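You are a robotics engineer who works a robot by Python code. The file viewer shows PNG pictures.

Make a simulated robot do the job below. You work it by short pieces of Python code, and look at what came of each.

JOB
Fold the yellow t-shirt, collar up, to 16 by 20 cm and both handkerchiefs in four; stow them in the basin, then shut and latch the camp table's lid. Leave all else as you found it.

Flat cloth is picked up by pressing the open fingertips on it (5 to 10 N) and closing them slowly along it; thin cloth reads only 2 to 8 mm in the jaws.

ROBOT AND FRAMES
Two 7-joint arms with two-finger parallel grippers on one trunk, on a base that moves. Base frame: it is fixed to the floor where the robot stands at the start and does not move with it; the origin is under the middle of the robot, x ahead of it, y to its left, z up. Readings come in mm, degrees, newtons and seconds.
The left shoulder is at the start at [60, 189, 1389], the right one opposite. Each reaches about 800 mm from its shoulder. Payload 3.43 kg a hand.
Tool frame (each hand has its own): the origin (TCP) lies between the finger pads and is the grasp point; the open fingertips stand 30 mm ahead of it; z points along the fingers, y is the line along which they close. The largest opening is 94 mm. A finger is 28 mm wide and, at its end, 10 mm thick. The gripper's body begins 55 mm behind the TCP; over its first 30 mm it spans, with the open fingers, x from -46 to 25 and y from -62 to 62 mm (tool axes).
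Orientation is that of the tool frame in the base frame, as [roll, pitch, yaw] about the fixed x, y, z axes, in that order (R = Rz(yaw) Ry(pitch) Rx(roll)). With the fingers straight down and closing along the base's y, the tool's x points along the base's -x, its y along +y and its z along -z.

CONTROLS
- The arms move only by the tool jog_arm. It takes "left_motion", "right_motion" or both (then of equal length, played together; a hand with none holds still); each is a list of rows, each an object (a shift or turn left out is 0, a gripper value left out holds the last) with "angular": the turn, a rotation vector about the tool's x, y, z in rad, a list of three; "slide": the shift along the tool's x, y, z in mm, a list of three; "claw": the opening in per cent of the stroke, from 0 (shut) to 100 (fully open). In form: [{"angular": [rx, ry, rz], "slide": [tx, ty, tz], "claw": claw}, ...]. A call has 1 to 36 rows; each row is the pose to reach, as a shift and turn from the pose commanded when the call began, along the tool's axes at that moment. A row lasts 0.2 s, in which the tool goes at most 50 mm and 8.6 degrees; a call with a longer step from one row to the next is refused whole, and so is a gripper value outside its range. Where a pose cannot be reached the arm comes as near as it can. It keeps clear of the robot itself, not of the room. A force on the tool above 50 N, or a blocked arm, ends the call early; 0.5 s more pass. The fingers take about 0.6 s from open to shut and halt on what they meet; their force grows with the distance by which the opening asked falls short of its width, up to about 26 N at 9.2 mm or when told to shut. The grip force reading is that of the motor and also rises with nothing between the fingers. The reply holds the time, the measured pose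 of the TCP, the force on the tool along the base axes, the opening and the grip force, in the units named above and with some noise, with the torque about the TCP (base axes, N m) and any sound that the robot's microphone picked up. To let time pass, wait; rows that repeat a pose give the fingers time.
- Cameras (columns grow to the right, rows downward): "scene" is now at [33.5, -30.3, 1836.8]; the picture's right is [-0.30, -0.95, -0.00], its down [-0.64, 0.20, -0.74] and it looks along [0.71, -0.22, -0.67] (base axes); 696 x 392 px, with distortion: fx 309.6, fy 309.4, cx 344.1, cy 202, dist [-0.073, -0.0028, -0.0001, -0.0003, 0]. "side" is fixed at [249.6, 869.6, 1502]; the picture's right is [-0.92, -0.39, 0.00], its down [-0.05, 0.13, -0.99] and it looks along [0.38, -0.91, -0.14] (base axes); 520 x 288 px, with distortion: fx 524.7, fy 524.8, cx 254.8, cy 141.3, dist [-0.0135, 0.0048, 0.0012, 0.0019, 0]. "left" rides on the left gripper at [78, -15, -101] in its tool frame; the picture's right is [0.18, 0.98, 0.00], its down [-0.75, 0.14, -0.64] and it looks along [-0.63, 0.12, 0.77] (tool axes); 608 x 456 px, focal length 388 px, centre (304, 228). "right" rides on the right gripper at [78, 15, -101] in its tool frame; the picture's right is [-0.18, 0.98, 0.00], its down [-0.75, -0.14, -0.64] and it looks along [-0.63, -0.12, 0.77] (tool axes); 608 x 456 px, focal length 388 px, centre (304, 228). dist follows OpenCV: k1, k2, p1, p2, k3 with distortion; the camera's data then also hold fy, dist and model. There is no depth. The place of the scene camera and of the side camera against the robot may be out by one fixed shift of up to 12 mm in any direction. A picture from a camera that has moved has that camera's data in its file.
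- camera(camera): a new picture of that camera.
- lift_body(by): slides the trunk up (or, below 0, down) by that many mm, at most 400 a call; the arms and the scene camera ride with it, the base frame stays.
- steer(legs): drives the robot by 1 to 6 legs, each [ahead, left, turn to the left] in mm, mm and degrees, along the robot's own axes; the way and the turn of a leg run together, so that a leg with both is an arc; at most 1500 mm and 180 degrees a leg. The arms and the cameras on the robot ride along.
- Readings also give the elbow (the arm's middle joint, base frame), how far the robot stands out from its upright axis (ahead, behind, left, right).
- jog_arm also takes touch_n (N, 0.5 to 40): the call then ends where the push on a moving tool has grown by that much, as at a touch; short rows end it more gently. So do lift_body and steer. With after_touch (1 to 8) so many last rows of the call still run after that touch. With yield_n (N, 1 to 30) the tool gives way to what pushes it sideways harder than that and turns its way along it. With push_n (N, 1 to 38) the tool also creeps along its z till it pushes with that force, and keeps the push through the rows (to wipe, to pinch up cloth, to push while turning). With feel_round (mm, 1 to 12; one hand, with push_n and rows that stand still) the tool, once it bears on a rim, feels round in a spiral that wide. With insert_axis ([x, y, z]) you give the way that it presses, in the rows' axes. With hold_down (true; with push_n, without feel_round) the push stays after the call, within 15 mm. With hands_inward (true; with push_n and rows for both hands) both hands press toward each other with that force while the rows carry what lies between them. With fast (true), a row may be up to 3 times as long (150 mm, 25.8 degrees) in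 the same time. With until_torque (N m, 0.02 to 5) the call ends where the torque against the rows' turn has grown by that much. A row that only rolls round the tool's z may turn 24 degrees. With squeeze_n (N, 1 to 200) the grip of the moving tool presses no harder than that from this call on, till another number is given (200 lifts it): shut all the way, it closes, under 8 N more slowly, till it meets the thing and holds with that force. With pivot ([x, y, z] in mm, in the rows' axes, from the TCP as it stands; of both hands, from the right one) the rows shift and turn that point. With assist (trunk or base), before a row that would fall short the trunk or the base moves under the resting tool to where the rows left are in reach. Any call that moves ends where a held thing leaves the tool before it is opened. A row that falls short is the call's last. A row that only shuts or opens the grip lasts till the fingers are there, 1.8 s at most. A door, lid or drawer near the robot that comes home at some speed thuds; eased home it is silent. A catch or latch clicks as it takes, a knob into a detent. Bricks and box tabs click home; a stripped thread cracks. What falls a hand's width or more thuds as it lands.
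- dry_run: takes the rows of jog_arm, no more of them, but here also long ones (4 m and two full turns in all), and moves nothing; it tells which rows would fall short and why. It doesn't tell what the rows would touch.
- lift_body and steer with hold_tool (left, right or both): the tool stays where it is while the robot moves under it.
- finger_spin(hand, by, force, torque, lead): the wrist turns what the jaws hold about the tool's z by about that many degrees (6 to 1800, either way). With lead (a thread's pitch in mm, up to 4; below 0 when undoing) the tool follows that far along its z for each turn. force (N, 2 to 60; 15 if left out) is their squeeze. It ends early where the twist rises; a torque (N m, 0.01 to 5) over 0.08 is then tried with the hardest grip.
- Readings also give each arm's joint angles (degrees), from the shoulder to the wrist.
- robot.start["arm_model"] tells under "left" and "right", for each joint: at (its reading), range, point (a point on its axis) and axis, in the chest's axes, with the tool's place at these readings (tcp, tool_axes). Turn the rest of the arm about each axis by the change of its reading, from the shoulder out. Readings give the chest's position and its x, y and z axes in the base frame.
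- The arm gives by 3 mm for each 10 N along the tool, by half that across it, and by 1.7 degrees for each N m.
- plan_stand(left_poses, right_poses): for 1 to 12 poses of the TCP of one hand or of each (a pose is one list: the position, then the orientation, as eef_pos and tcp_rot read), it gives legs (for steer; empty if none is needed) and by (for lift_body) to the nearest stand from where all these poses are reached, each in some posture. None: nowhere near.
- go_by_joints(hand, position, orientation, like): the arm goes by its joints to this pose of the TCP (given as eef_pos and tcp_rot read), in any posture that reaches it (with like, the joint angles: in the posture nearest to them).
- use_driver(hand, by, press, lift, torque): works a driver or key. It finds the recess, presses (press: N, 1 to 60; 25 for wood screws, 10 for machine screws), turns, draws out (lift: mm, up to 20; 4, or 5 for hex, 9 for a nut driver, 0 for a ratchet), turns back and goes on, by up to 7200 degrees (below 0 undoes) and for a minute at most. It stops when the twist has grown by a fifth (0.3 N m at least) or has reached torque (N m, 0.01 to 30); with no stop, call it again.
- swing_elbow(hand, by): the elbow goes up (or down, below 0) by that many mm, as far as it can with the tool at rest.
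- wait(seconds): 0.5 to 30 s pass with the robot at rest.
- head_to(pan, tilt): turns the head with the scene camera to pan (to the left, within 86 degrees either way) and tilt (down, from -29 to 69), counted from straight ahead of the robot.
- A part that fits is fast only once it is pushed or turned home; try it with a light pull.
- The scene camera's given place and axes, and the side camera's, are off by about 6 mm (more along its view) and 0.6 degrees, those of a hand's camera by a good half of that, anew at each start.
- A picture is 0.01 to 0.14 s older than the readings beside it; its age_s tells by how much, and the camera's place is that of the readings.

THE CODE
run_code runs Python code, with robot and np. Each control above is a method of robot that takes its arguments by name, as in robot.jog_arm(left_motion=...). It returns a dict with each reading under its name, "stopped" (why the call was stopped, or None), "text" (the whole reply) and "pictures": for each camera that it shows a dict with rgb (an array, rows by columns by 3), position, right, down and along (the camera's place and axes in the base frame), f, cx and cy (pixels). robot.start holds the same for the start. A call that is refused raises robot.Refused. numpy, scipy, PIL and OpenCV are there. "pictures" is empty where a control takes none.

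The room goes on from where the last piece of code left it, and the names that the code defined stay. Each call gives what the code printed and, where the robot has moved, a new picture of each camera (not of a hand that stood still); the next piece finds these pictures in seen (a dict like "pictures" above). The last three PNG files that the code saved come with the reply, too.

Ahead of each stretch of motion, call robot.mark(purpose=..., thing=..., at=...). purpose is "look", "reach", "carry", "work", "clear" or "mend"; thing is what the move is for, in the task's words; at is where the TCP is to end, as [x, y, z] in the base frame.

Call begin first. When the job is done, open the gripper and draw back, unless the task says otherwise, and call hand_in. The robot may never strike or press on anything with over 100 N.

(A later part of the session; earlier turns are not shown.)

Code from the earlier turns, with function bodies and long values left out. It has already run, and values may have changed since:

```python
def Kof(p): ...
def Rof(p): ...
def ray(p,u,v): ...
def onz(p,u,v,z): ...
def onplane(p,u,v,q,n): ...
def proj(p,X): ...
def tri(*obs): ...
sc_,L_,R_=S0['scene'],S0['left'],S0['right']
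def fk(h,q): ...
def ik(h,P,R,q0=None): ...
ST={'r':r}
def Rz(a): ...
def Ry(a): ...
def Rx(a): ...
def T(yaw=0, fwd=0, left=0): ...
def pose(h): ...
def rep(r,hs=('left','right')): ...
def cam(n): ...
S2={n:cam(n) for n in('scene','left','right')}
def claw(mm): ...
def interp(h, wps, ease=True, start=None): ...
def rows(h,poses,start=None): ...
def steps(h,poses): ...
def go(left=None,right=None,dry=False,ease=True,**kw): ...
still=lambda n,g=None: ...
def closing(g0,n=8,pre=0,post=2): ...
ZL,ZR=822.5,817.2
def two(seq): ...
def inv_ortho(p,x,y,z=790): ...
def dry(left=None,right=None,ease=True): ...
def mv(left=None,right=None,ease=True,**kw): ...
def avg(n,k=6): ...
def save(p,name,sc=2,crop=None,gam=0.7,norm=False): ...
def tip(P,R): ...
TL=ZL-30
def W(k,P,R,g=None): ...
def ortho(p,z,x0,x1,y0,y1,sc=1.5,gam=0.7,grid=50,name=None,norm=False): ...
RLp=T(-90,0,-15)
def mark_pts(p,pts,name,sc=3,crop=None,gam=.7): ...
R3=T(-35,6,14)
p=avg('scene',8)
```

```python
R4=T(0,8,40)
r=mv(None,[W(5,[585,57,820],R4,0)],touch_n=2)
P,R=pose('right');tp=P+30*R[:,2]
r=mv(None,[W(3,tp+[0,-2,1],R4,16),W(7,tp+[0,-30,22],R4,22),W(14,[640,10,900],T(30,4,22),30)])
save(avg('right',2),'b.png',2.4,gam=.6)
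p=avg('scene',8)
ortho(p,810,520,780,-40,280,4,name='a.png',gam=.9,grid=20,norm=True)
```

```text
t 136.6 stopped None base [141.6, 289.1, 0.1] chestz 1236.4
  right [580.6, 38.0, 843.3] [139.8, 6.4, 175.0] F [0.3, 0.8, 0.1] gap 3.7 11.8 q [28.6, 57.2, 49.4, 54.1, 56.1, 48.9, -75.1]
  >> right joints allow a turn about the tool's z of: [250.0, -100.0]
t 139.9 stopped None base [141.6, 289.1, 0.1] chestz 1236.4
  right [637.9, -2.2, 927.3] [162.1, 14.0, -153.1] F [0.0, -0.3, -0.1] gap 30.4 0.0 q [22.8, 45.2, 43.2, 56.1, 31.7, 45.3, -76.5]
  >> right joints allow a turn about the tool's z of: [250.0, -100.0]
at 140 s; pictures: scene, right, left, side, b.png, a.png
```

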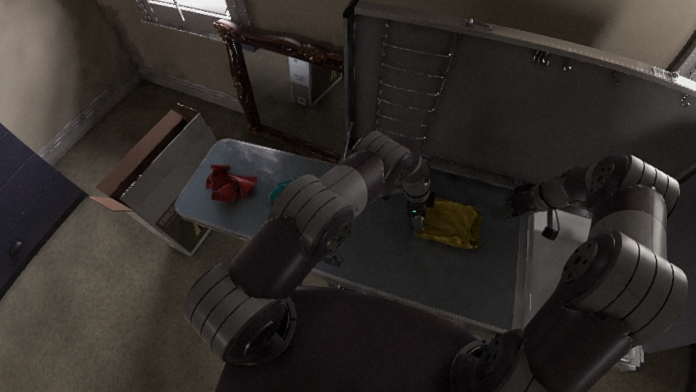

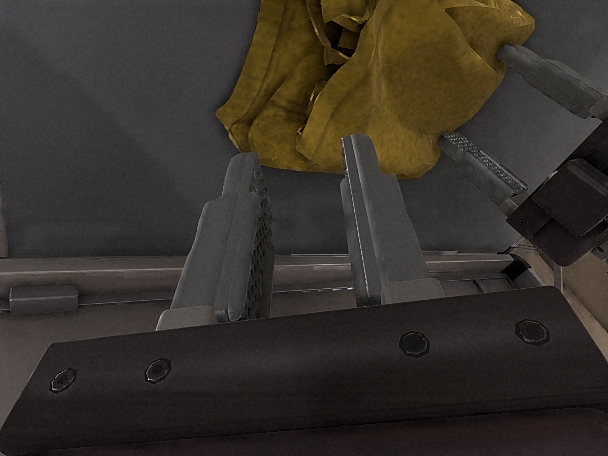

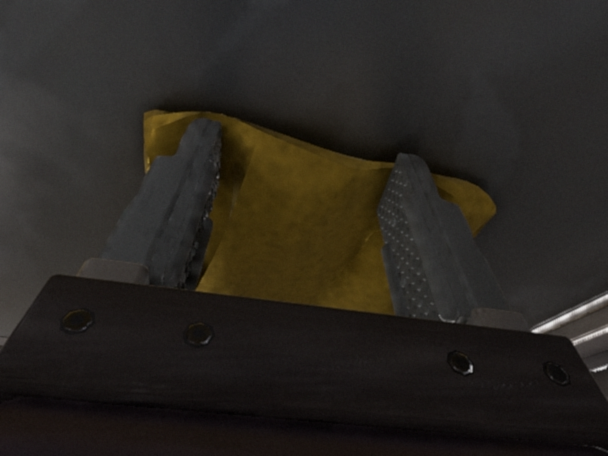

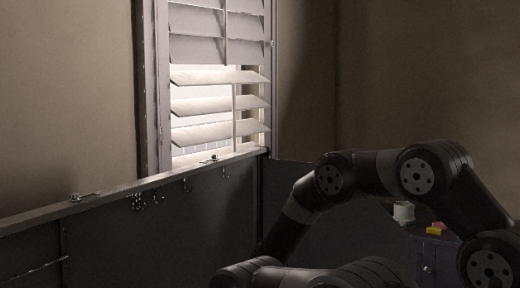

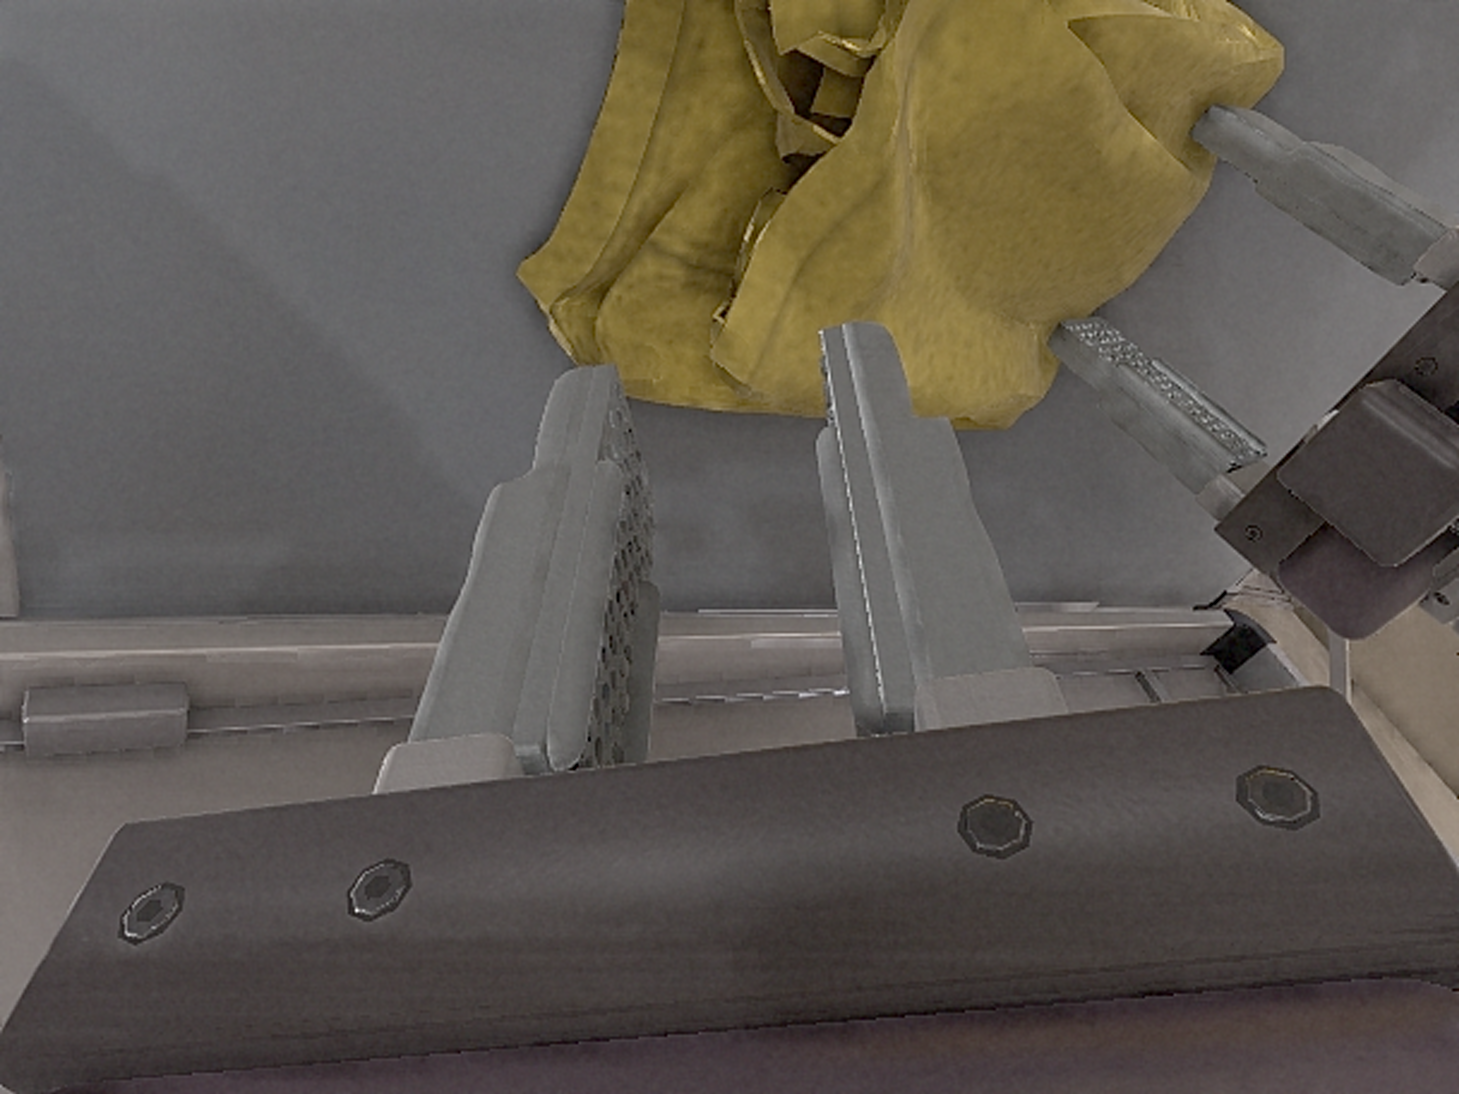

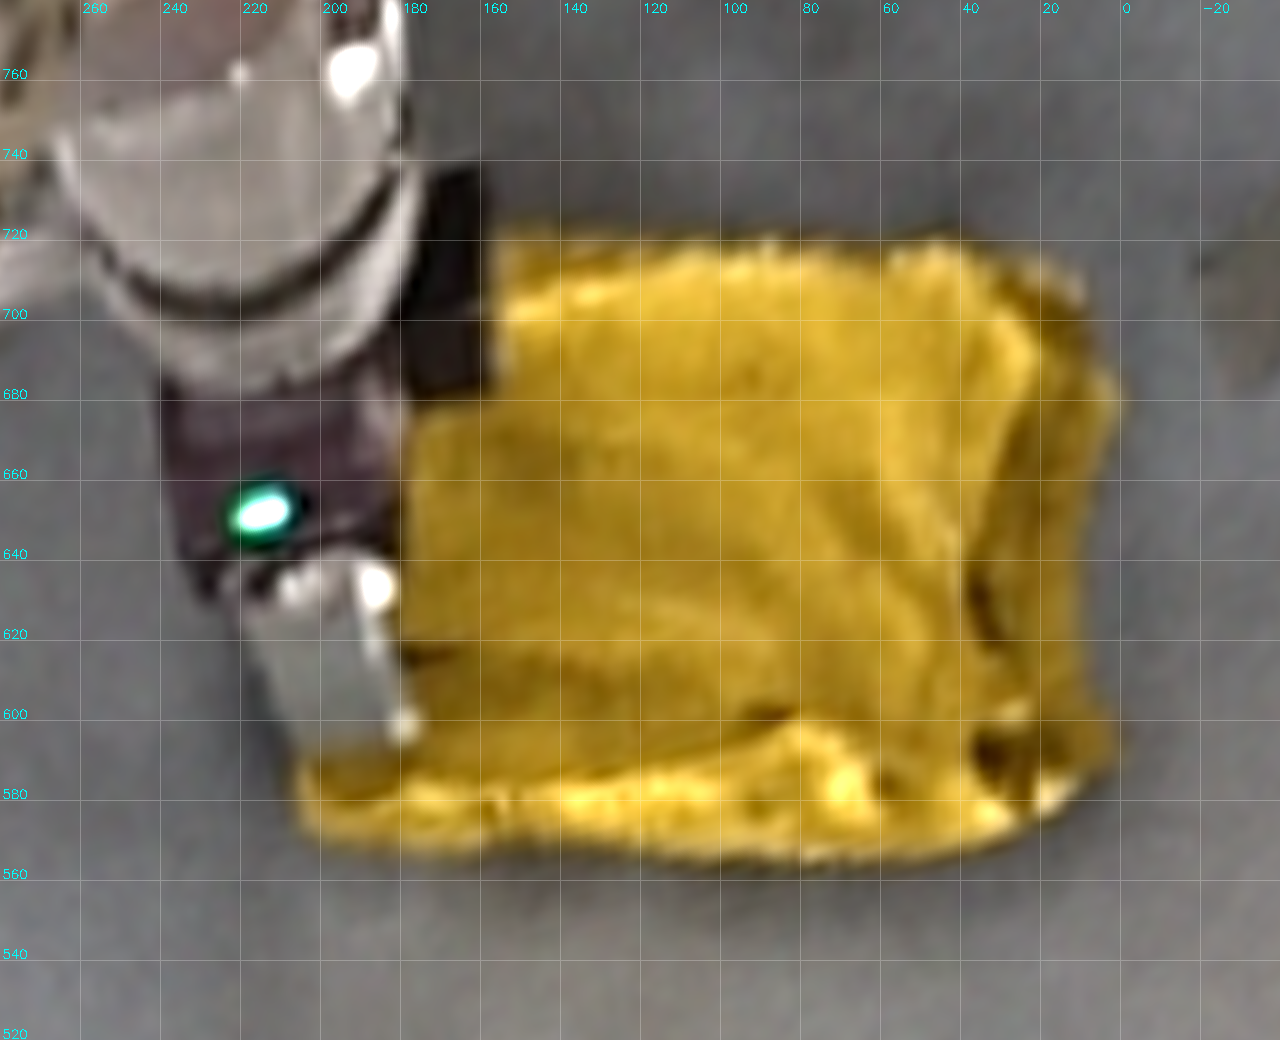

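```python
save(S2['right'],'a.png',2.4,gam=1.0)
p=avg('scene',8);save(p,'b.png',6,crop=(440,170,660,385),gam=.9,norm=True)
save(R_,'c.png',4,crop=(180,0,500,290),gam=1.3)
```

```text
at 140 s; pictures: a.png, b.png, c.png
```

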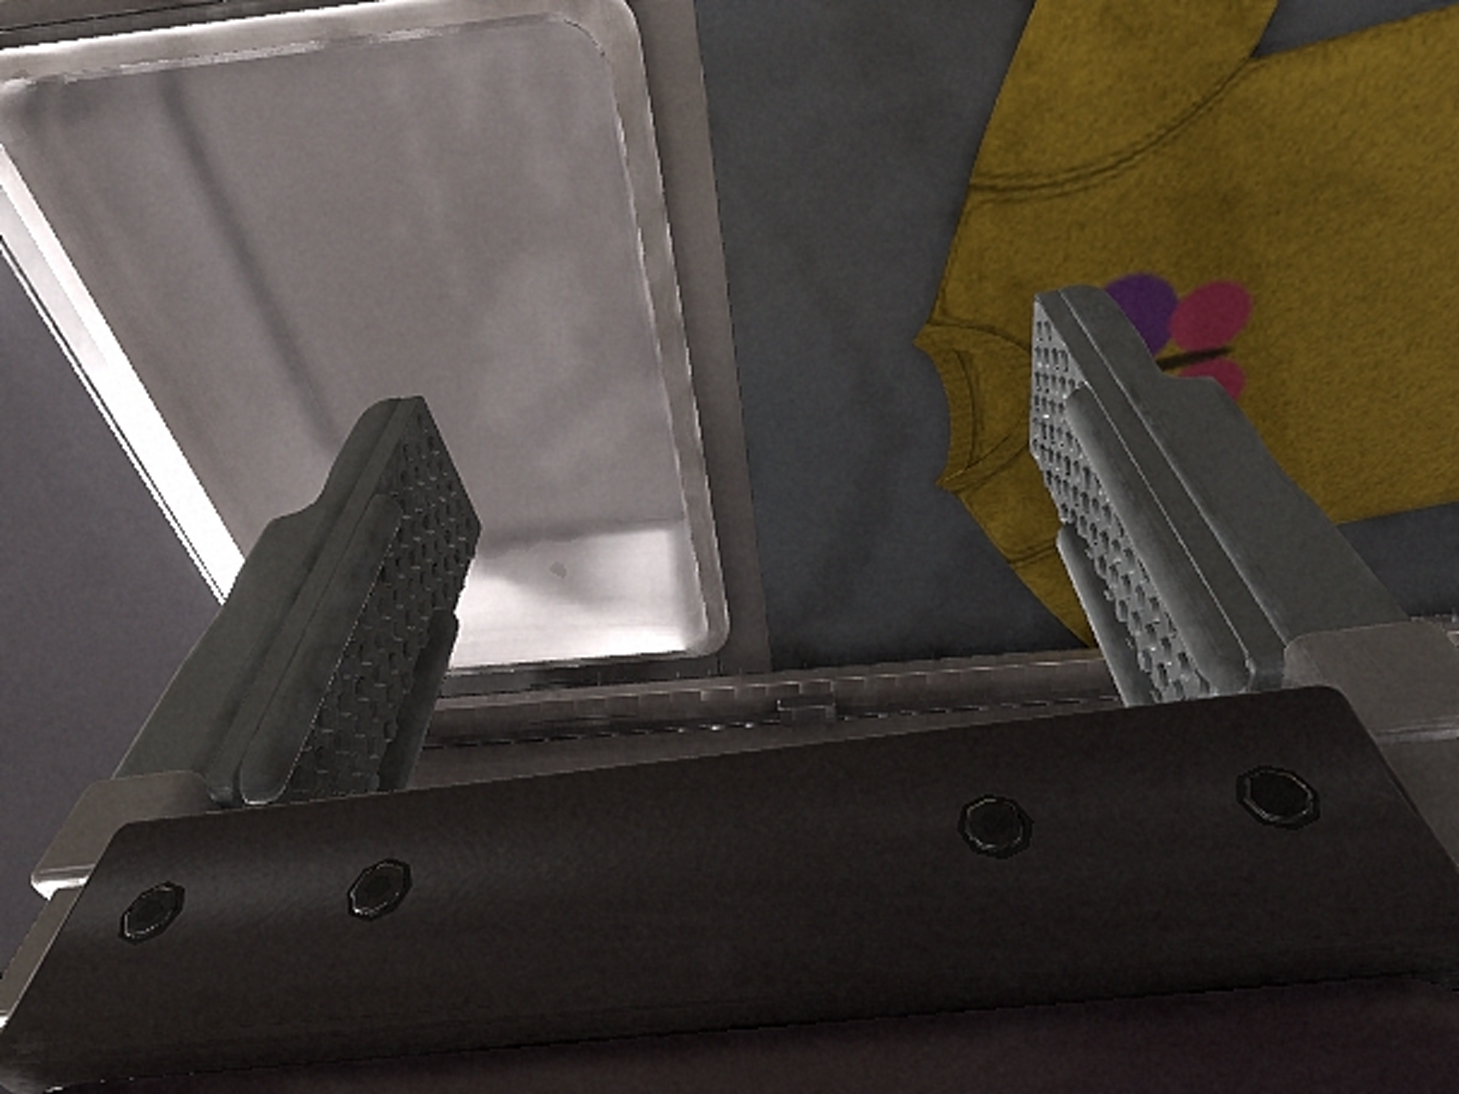

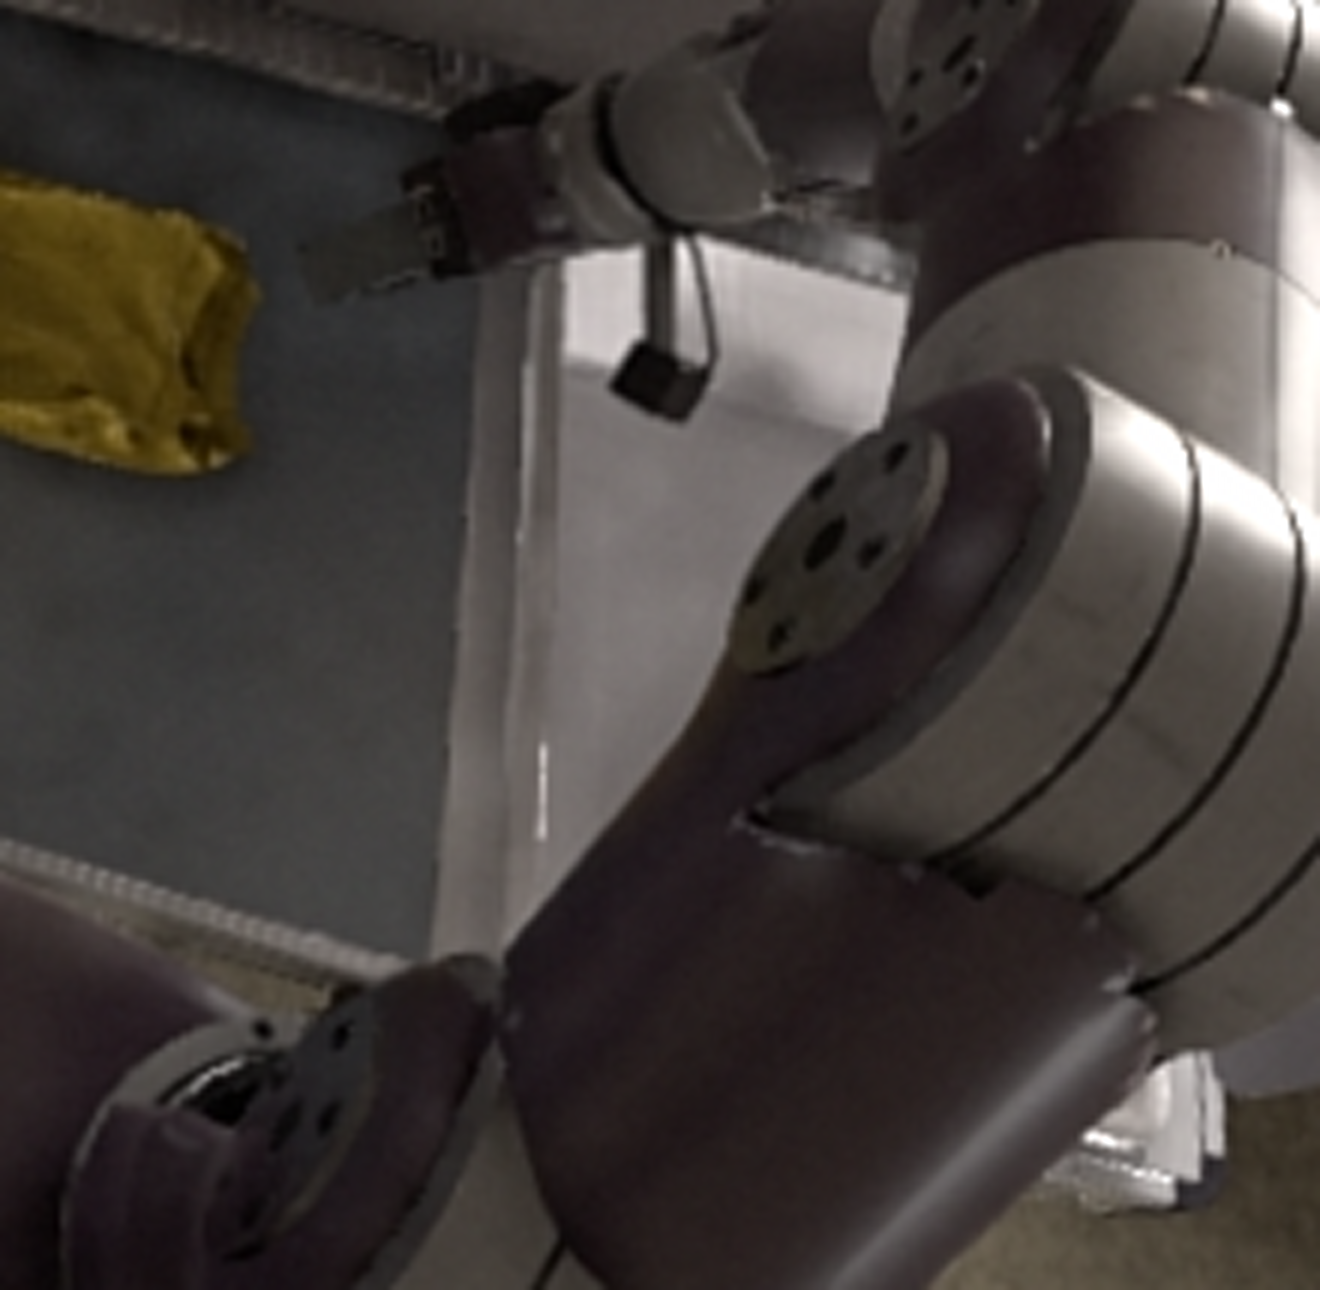

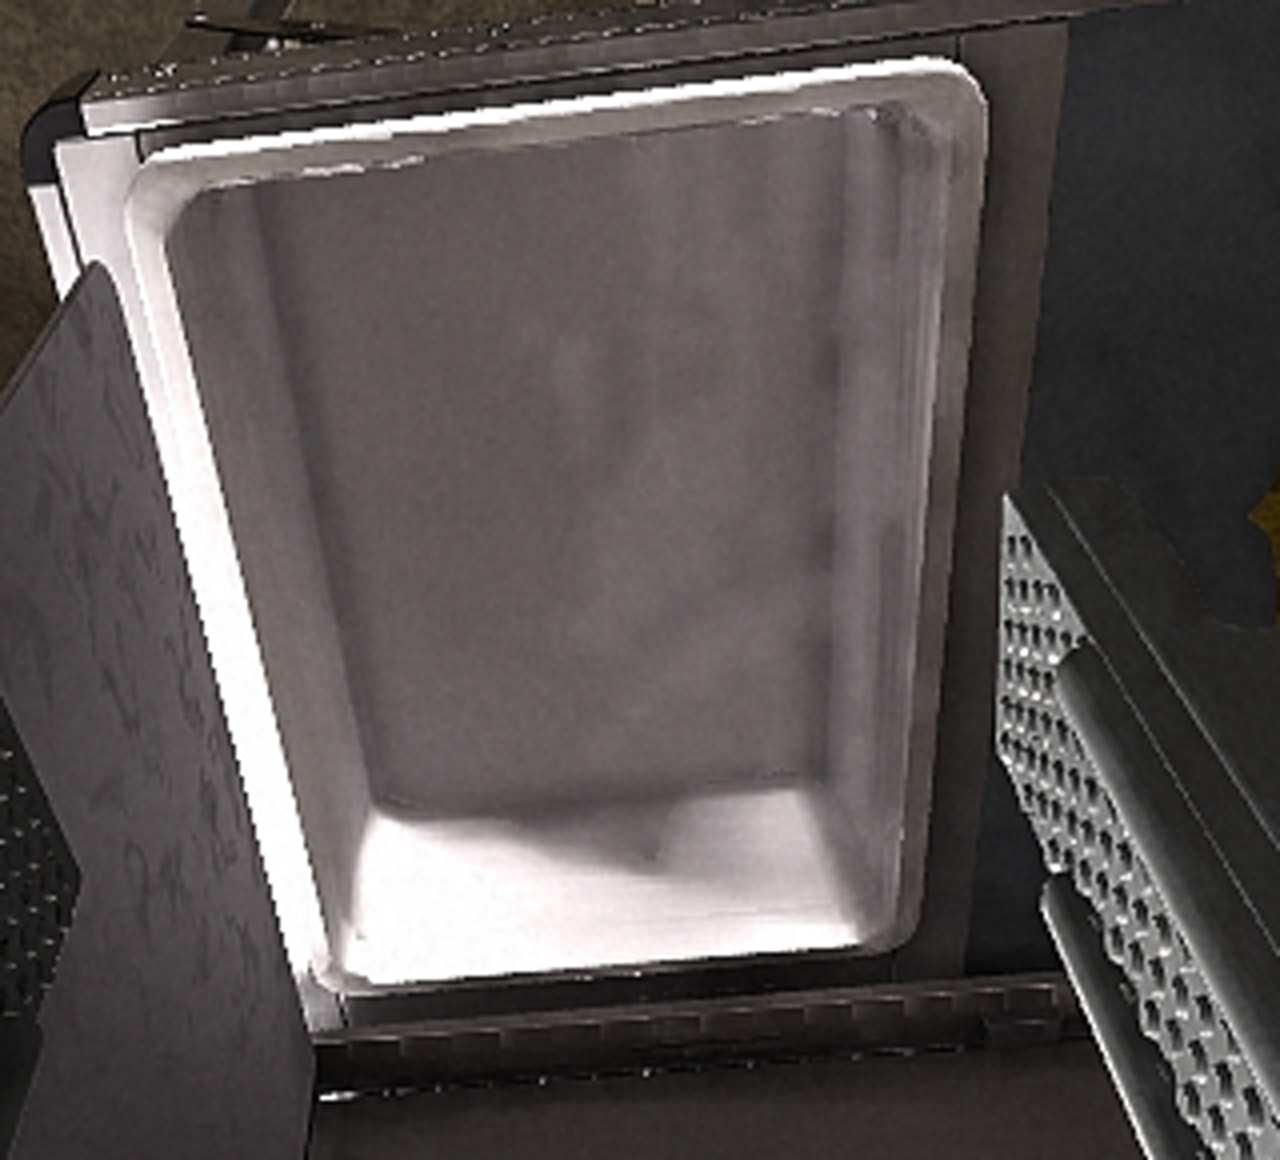

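```python
a=R_;b=S2['right']
def ra(u,v): return (180+u/4,v/4)
for z in (700,670,650,630,610):
    print(z,'right floor edge',onz(a,*ra(280,300),z),onz(a,*ra(355,740),z),'|',onz(b,175/2.4,105/2.4,z),onz(b,325/2.4,425/2.4,z))
    print('   left',onz(a,*ra(838,200),z),onz(a,*ra(818,700),z),' far',onz(a,*ra(500,812),z),onz(a,*ra(780,778),z))
for z in (790,795):
    print('rim outer left',onz(a,*ra(978,250),z),onz(a,*ra(928,850),z),'|',onz(b,650/2.4,100/2.4,z),onz(b,722/2.4,570/2.4,z))
    print('rim inner left',onz(a,*ra(948,250),z),onz(a,*ra(903,850),z),'|',onz(b,620/2.4,100/2.4,z),onz(b,698/2.4,570/2.4,z))
    print('rim inner right',onz(a,*ra(175,280),z),onz(a,*ra(320,940),z),' near',onz(a,*ra(250,182),z),onz(a,*ra(850,108),z),' far',onz(a,*ra(400,980),z),onz(a,*ra(830,945),z))
```

```text
700 right floor edge [ 435.5 -406.5  700. ] [ 668.9 -431.   700. ] | [ 397.1 -392.9  700. ] [ 608.3 -406.8  700. ]
   left [ 440.3 -159.   700. ] [ 690.9 -182.4  700. ]  far [ 731.  -362.7  700. ] [ 737.6 -206.1  700. ]
670 right floor edge [ 444.3 -412.4  670. ] [ 687.5 -437.9  670. ] | [ 401.3 -410.7  670. ] [ 623.7 -425.3  670. ]
   left [ 449.3 -154.4  670. ] [ 710.5 -178.8  670. ]  far [ 752.3 -366.7  670. ] [ 759.1 -203.5  670. ]
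650 right floor edge [ 450.1 -416.3  650. ] [ 699.9 -442.5  650. ] | [ 404.1 -422.5  650. ] [ 634.1 -437.7  650. ]
   left [ 455.2 -151.4  650. ] [ 723.5 -176.4  650. ]  far [ 766.4 -369.4  650. ] [ 773.4 -201.7  650. ]
630 right floor edge [ 455.9 -420.2  630. ] [ 712.3 -447.2  630. ] | [ 406.9 -434.4  630. ] [ 644.4 -450.   630. ]
   left [ 461.2 -148.3  630. ] [ 736.5 -174.   630. ]  far [ 780.6 -372.   630. ] [ 787.7 -200.   630. ]
610 right floor edge [ 461.7 -424.1  610. ] [ 724.7 -451.8  610. ] | [ 409.7 -446.2  610. ] [ 654.7 -462.4  610. ]
   left [ 467.1 -145.2  610. ] [ 749.5 -171.6  610. ]  far [ 794.7 -374.7  610. ] [ 802.1 -198.2  610. ]
rim outer left [ 441.8 -121.   790. ] [ 730.9 -144.3  790. ] | [ 424.7 -119.1  790. ] [ 717.3 -142.4  790. ]
rim inner left [ 439.6 -132.3  790. ] [ 728.5 -156.6  790. ] | [ 422.  -132.9  790. ] [ 714.3 -158.2  790. ]
rim inner right [ 394.3 -426.8  790. ] [ 730.8 -459.1  790. ]  near [ 365.6 -388.   790. ] [ 382.7 -166.9  790. ]  far [ 766.3 -424.2  790. ] [ 784.9 -196.   790. ]
rim outer left [ 440.1 -122.2  795. ] [ 726.8 -145.3  795. ] | [ 423.5 -118.4  795. ] [ 713.  -141.6  795. ]
rim inner left [ 437.9 -133.4  795. ] [ 724.5 -157.5  795. ] | [ 420.9 -132.1  795. ] [ 710.1 -157.2  795. ]
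rim inner right [ 393.  -425.6  795. ] [ 726.8 -457.6  795. ]  near [ 364.5 -387.1  795. ] [ 381.4 -167.7  795. ]  far [ 761.9 -423.   795. ] [ 780.4 -196.5  795. ]
at 140 s; pictures: none, as the robot has not moved
```

```python
robot.mark(purpose="reach",thing="yellow t-shirt, folded packet",at=[645,140,ZR+10])
r=mv([W(4,[640,215,TL+50],RLp,66),(11,[600,400,980],T(-60,0,-5),50),(22,[520,600,1010],T(0),40)],
     [(5,[640,10,930],T(45,2,16),50),(15,[645,130,ZR+80],T(90),84),(22,[645,140,ZR+14],T(90),84)])
r=rep(robot.jog_arm(right_motion=still(6),push_n=5),['right'])
p=avg('scene',4)
ortho(p,805,520,780,-40,280,4,name='a.png',gam=.9,grid=20,norm=True)
```

```text
t 145.4 stopped None base [141.6, 289.1, 0.1] chestz 1236.6
  left [520.6, 600.1, 1008.5] [-180.0, 0.2, 179.9] F [-0.1, 0.1, 0.1] gap 40.3 0.1 q [21.1, 25.3, 25.0, 109.1, 0.2, 20.3, -21.4]
  right [645.2, 141.2, 831.6] [-179.8, -0.4, -90.2] F [0.2, -0.6, 2.3] gap 84.6 0.0 q [-5.5, 57.4, 43.7, 49.9, -0.8, 28.6, -83.6]
  >> left joints allow a turn about the tool's z of: [150.0, -190.0]
  >> right joints allow a turn about the tool's z of: [250.0, -80.0]
t 146.9 stopped None base [141.6, 289.1, 0.1] chestz 1236.6
  right [644.8, 141.1, 829.2] [-179.8, -0.4, -90.2] F [0.0, -0.4, 4.2] gap 84.6 0.0 q [-5.5, 58.0, 43.6, 49.6, -0.7, 28.7, -83.7]
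  >> right joints allow a turn about the tool's z of: [250.0, -80.0]
at 147 s; pictures: scene, right, left, side, a.png
```

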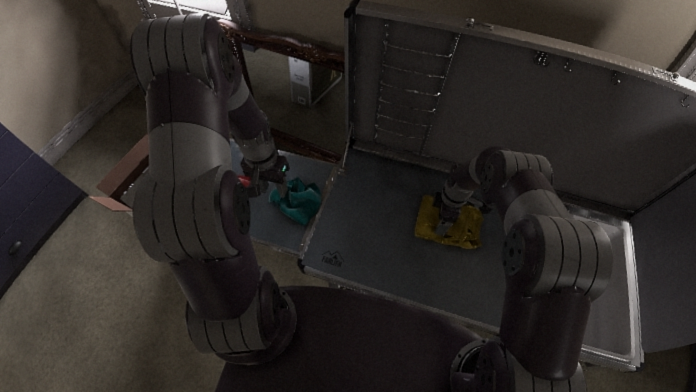

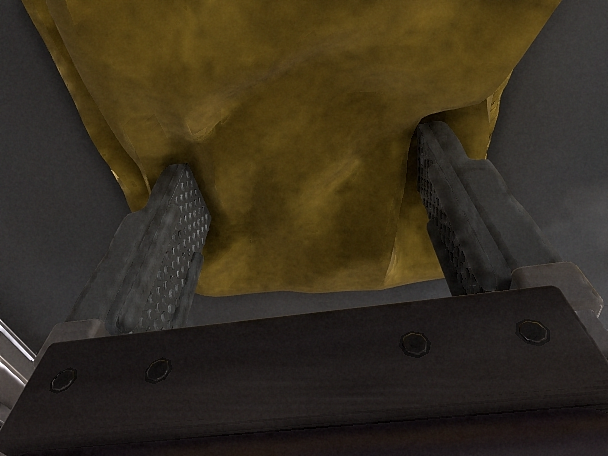

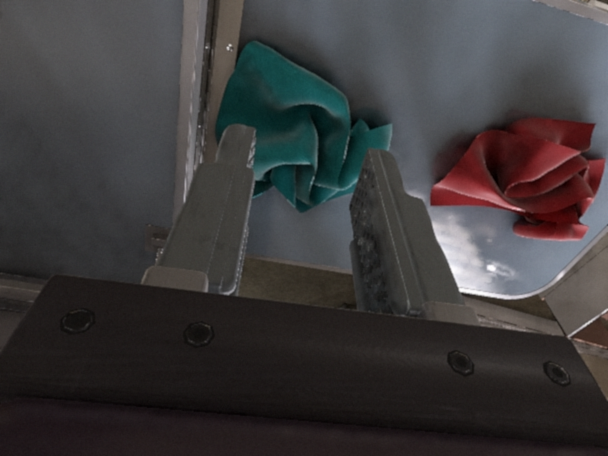

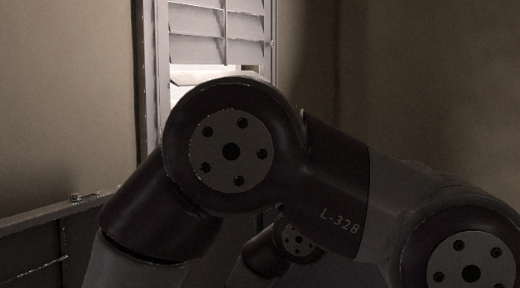

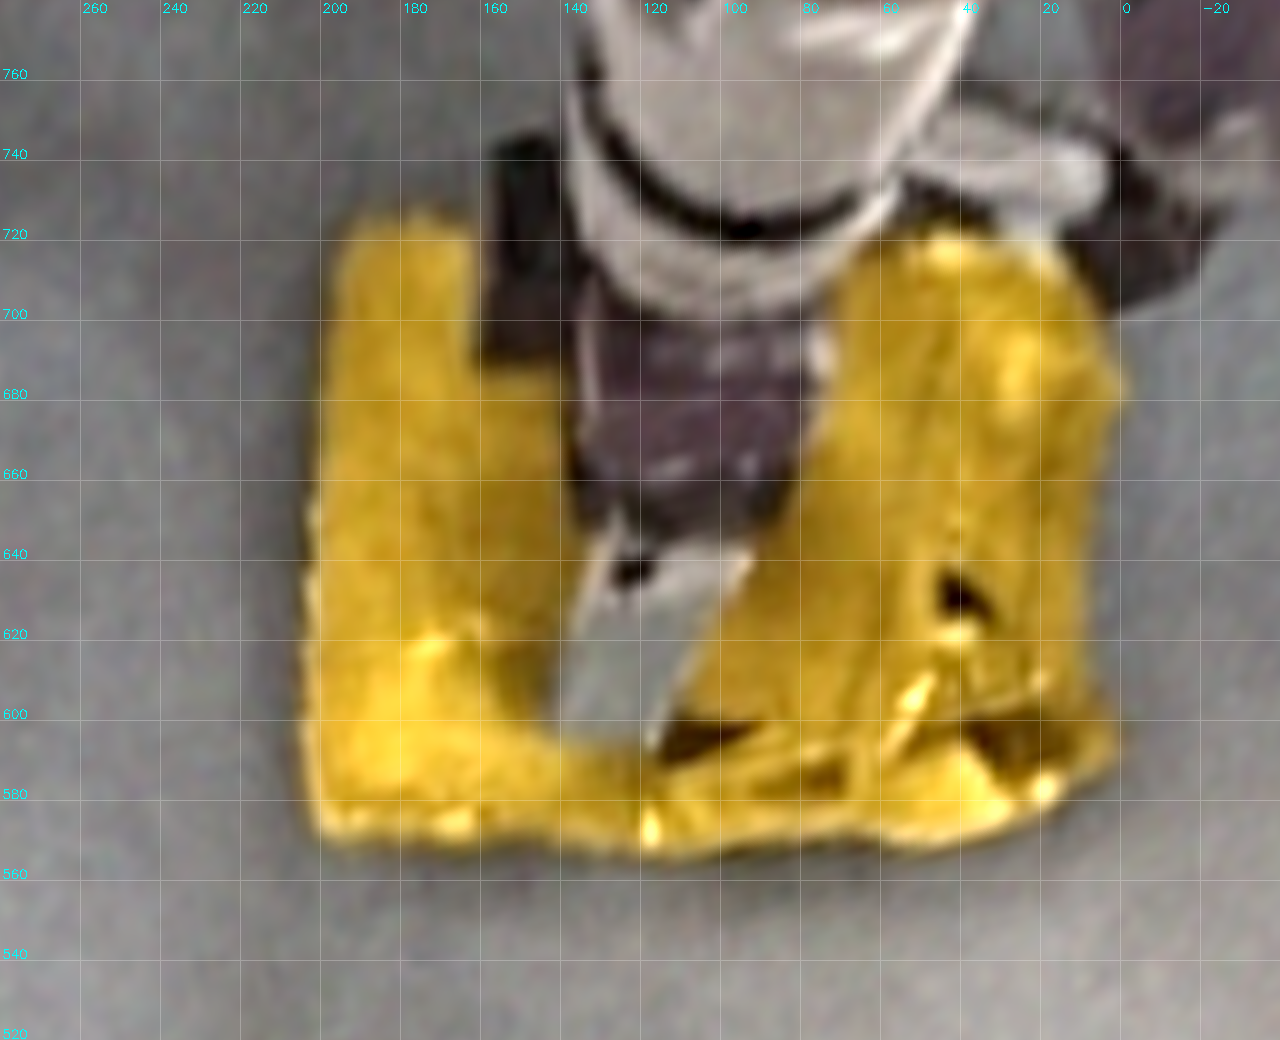

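```python
robot.mark(purpose="carry",thing="yellow t-shirt: slide its fold over the basin's rim",at=[570,-105,829])
z=pose('right')[0][2]
r=mv(None,[(15,[605,85,z],T(0),None),(30,[572,0,z],T(-94),None)],push_n=4)
p=avg('scene',4)
ortho(p,805,440,720,-200,200,3.4,name='a.png',gam=.9,grid=20,norm=True)
```

```text
right hand would fall short: row 28, 29, 30 (row 28: joint 7 at its end (1 is at the shoulder); short by 2.0 mm and 105.0 degrees; another posture of the arm reaches the last pose; with assist the robot looks for a place from which the rows are in reach)
Traceback (most recent call last):
  File "code41", line 4, in <module>
    r=mv(None,[(15,[605,85,z],T(0),None),(30,[572,0,z],T(-94),None)],push_n=4)
  File "code19", line 12, in mv
    if not dry(left,right,ease): raise RuntimeError('dry run failed')
                                 ^^^^^^^^^^^^^^^^^^^^^^^^^^^^^^^^^^^^
RuntimeError: dry run failed
at 147 s; pictures: scene, side
```

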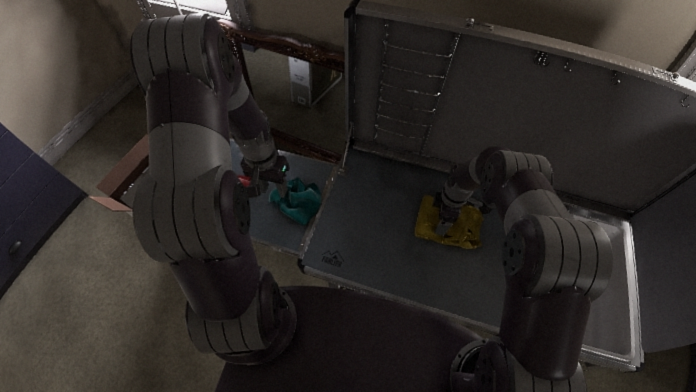

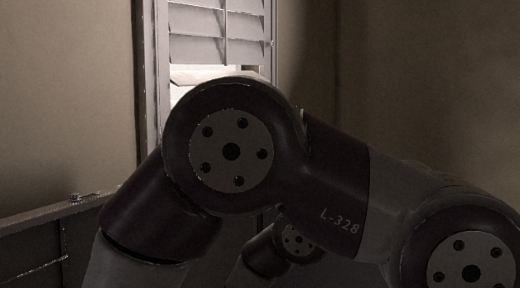

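```python
r=mv(None,[(14,[605,95,z],T(10),None),(28,[575,20,z],T(-70),None)],push_n=4)
p=avg('scene',4)
ortho(p,805,440,720,-200,200,3.4,name='a.png',gam=.9,grid=20,norm=True)
```

```text
t 153.0 stopped None base [141.6, 289.1, 0.1] chestz 1236.6
  right [575.0, 19.9, 828.5] [179.9, -0.4, 110.2] F [-0.1, 1.0, 3.5] gap 83.7 0.1 q [12.3, 48.1, 51.4, 63.3, 1.5, 17.3, 56.1]
  >> right joints allow a turn about the tool's z of: [110.0, -230.0]
at 153 s; pictures: scene, right, side, a.png
```

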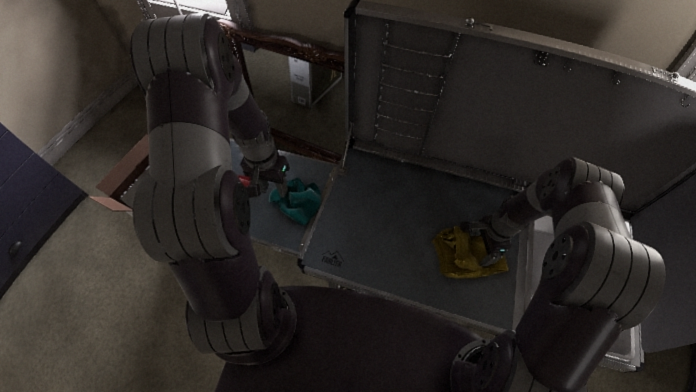

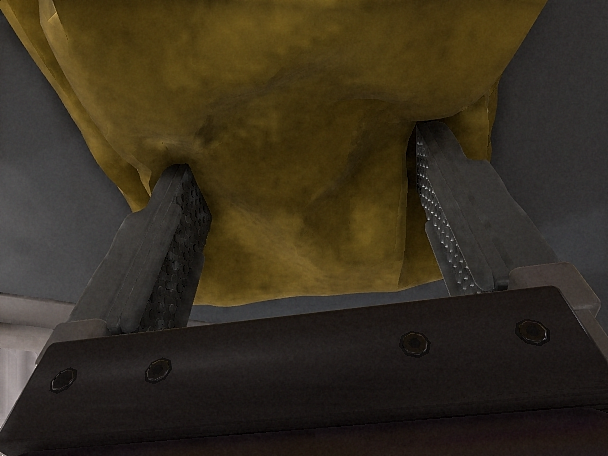

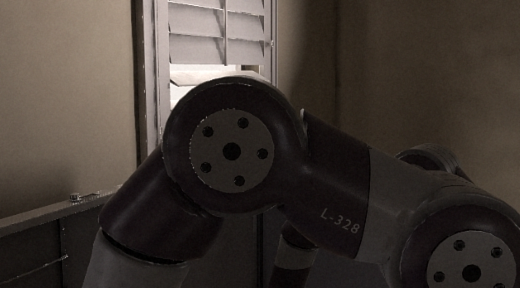

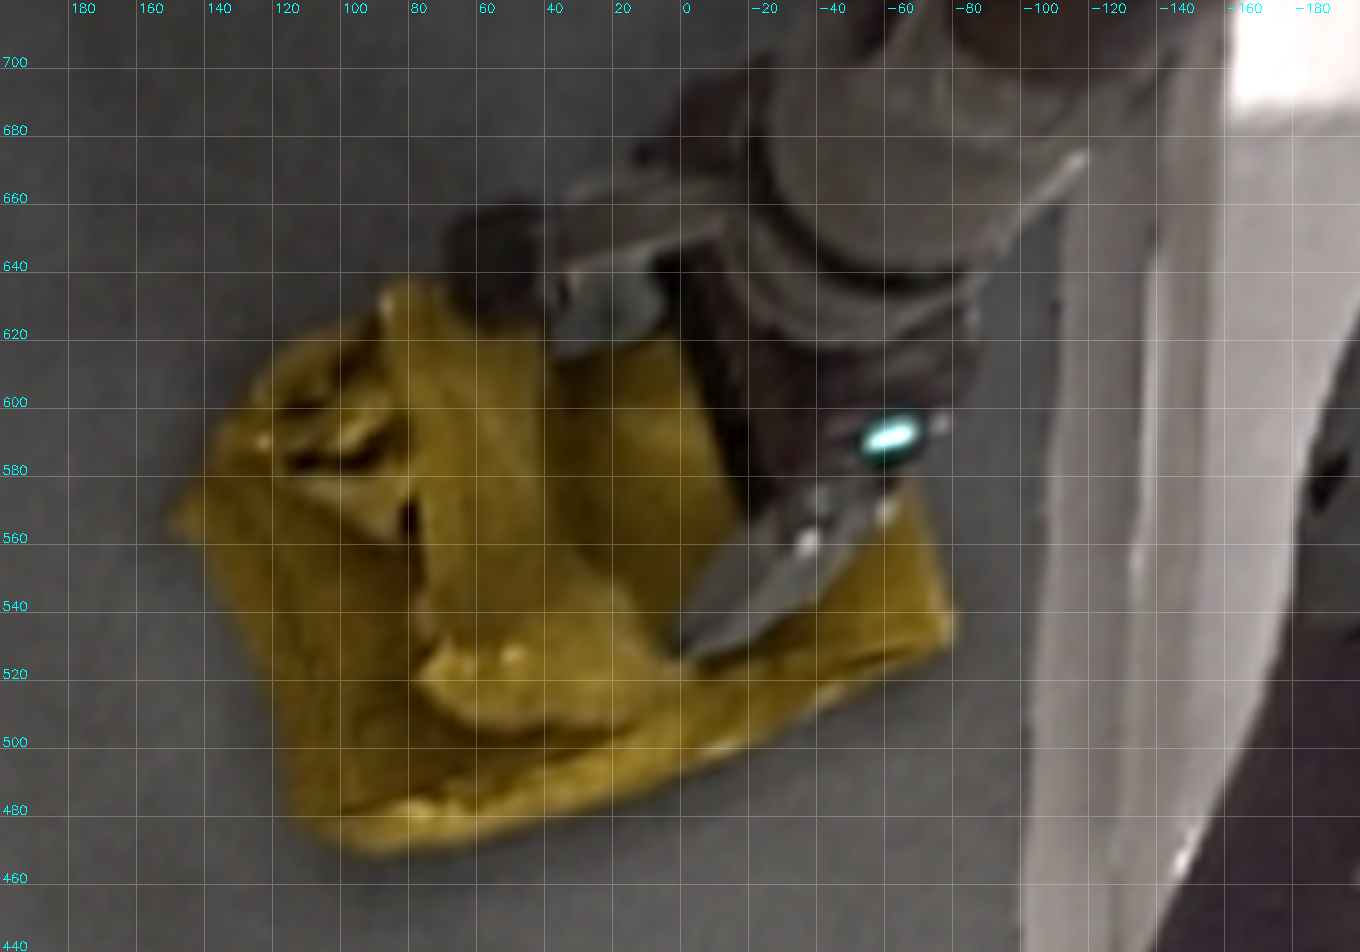

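```python
z=pose('right')[0][2]
r=mv(None,[(6,[572,-12,z],T(-93),None),(18,[565,-107,z],T(-94.6),None)],push_n=4)
p=avg('scene',4)
ortho(p,805,440,720,-260,140,3.4,name='a.png',gam=.9,grid=20,norm=True)
save(avg('right',2),'b.png',2.4,gam=.6)
```

```text
t 157.0 stopped None base [141.6, 289.1, 0.1] chestz 1236.5
  right [565.4, -104.7, 829.9] [179.9, 0.2, 85.7] F [0.1, 5.4, 5.4] gap 83.4 0.0 q [29.3, 53.9, 45.4, 57.7, -0.2, 22.8, 65.2]
  >> right joints allow a turn about the tool's z of: [100.0, -230.0]
at 157 s; pictures: scene, right, side, a.png, b.png
```

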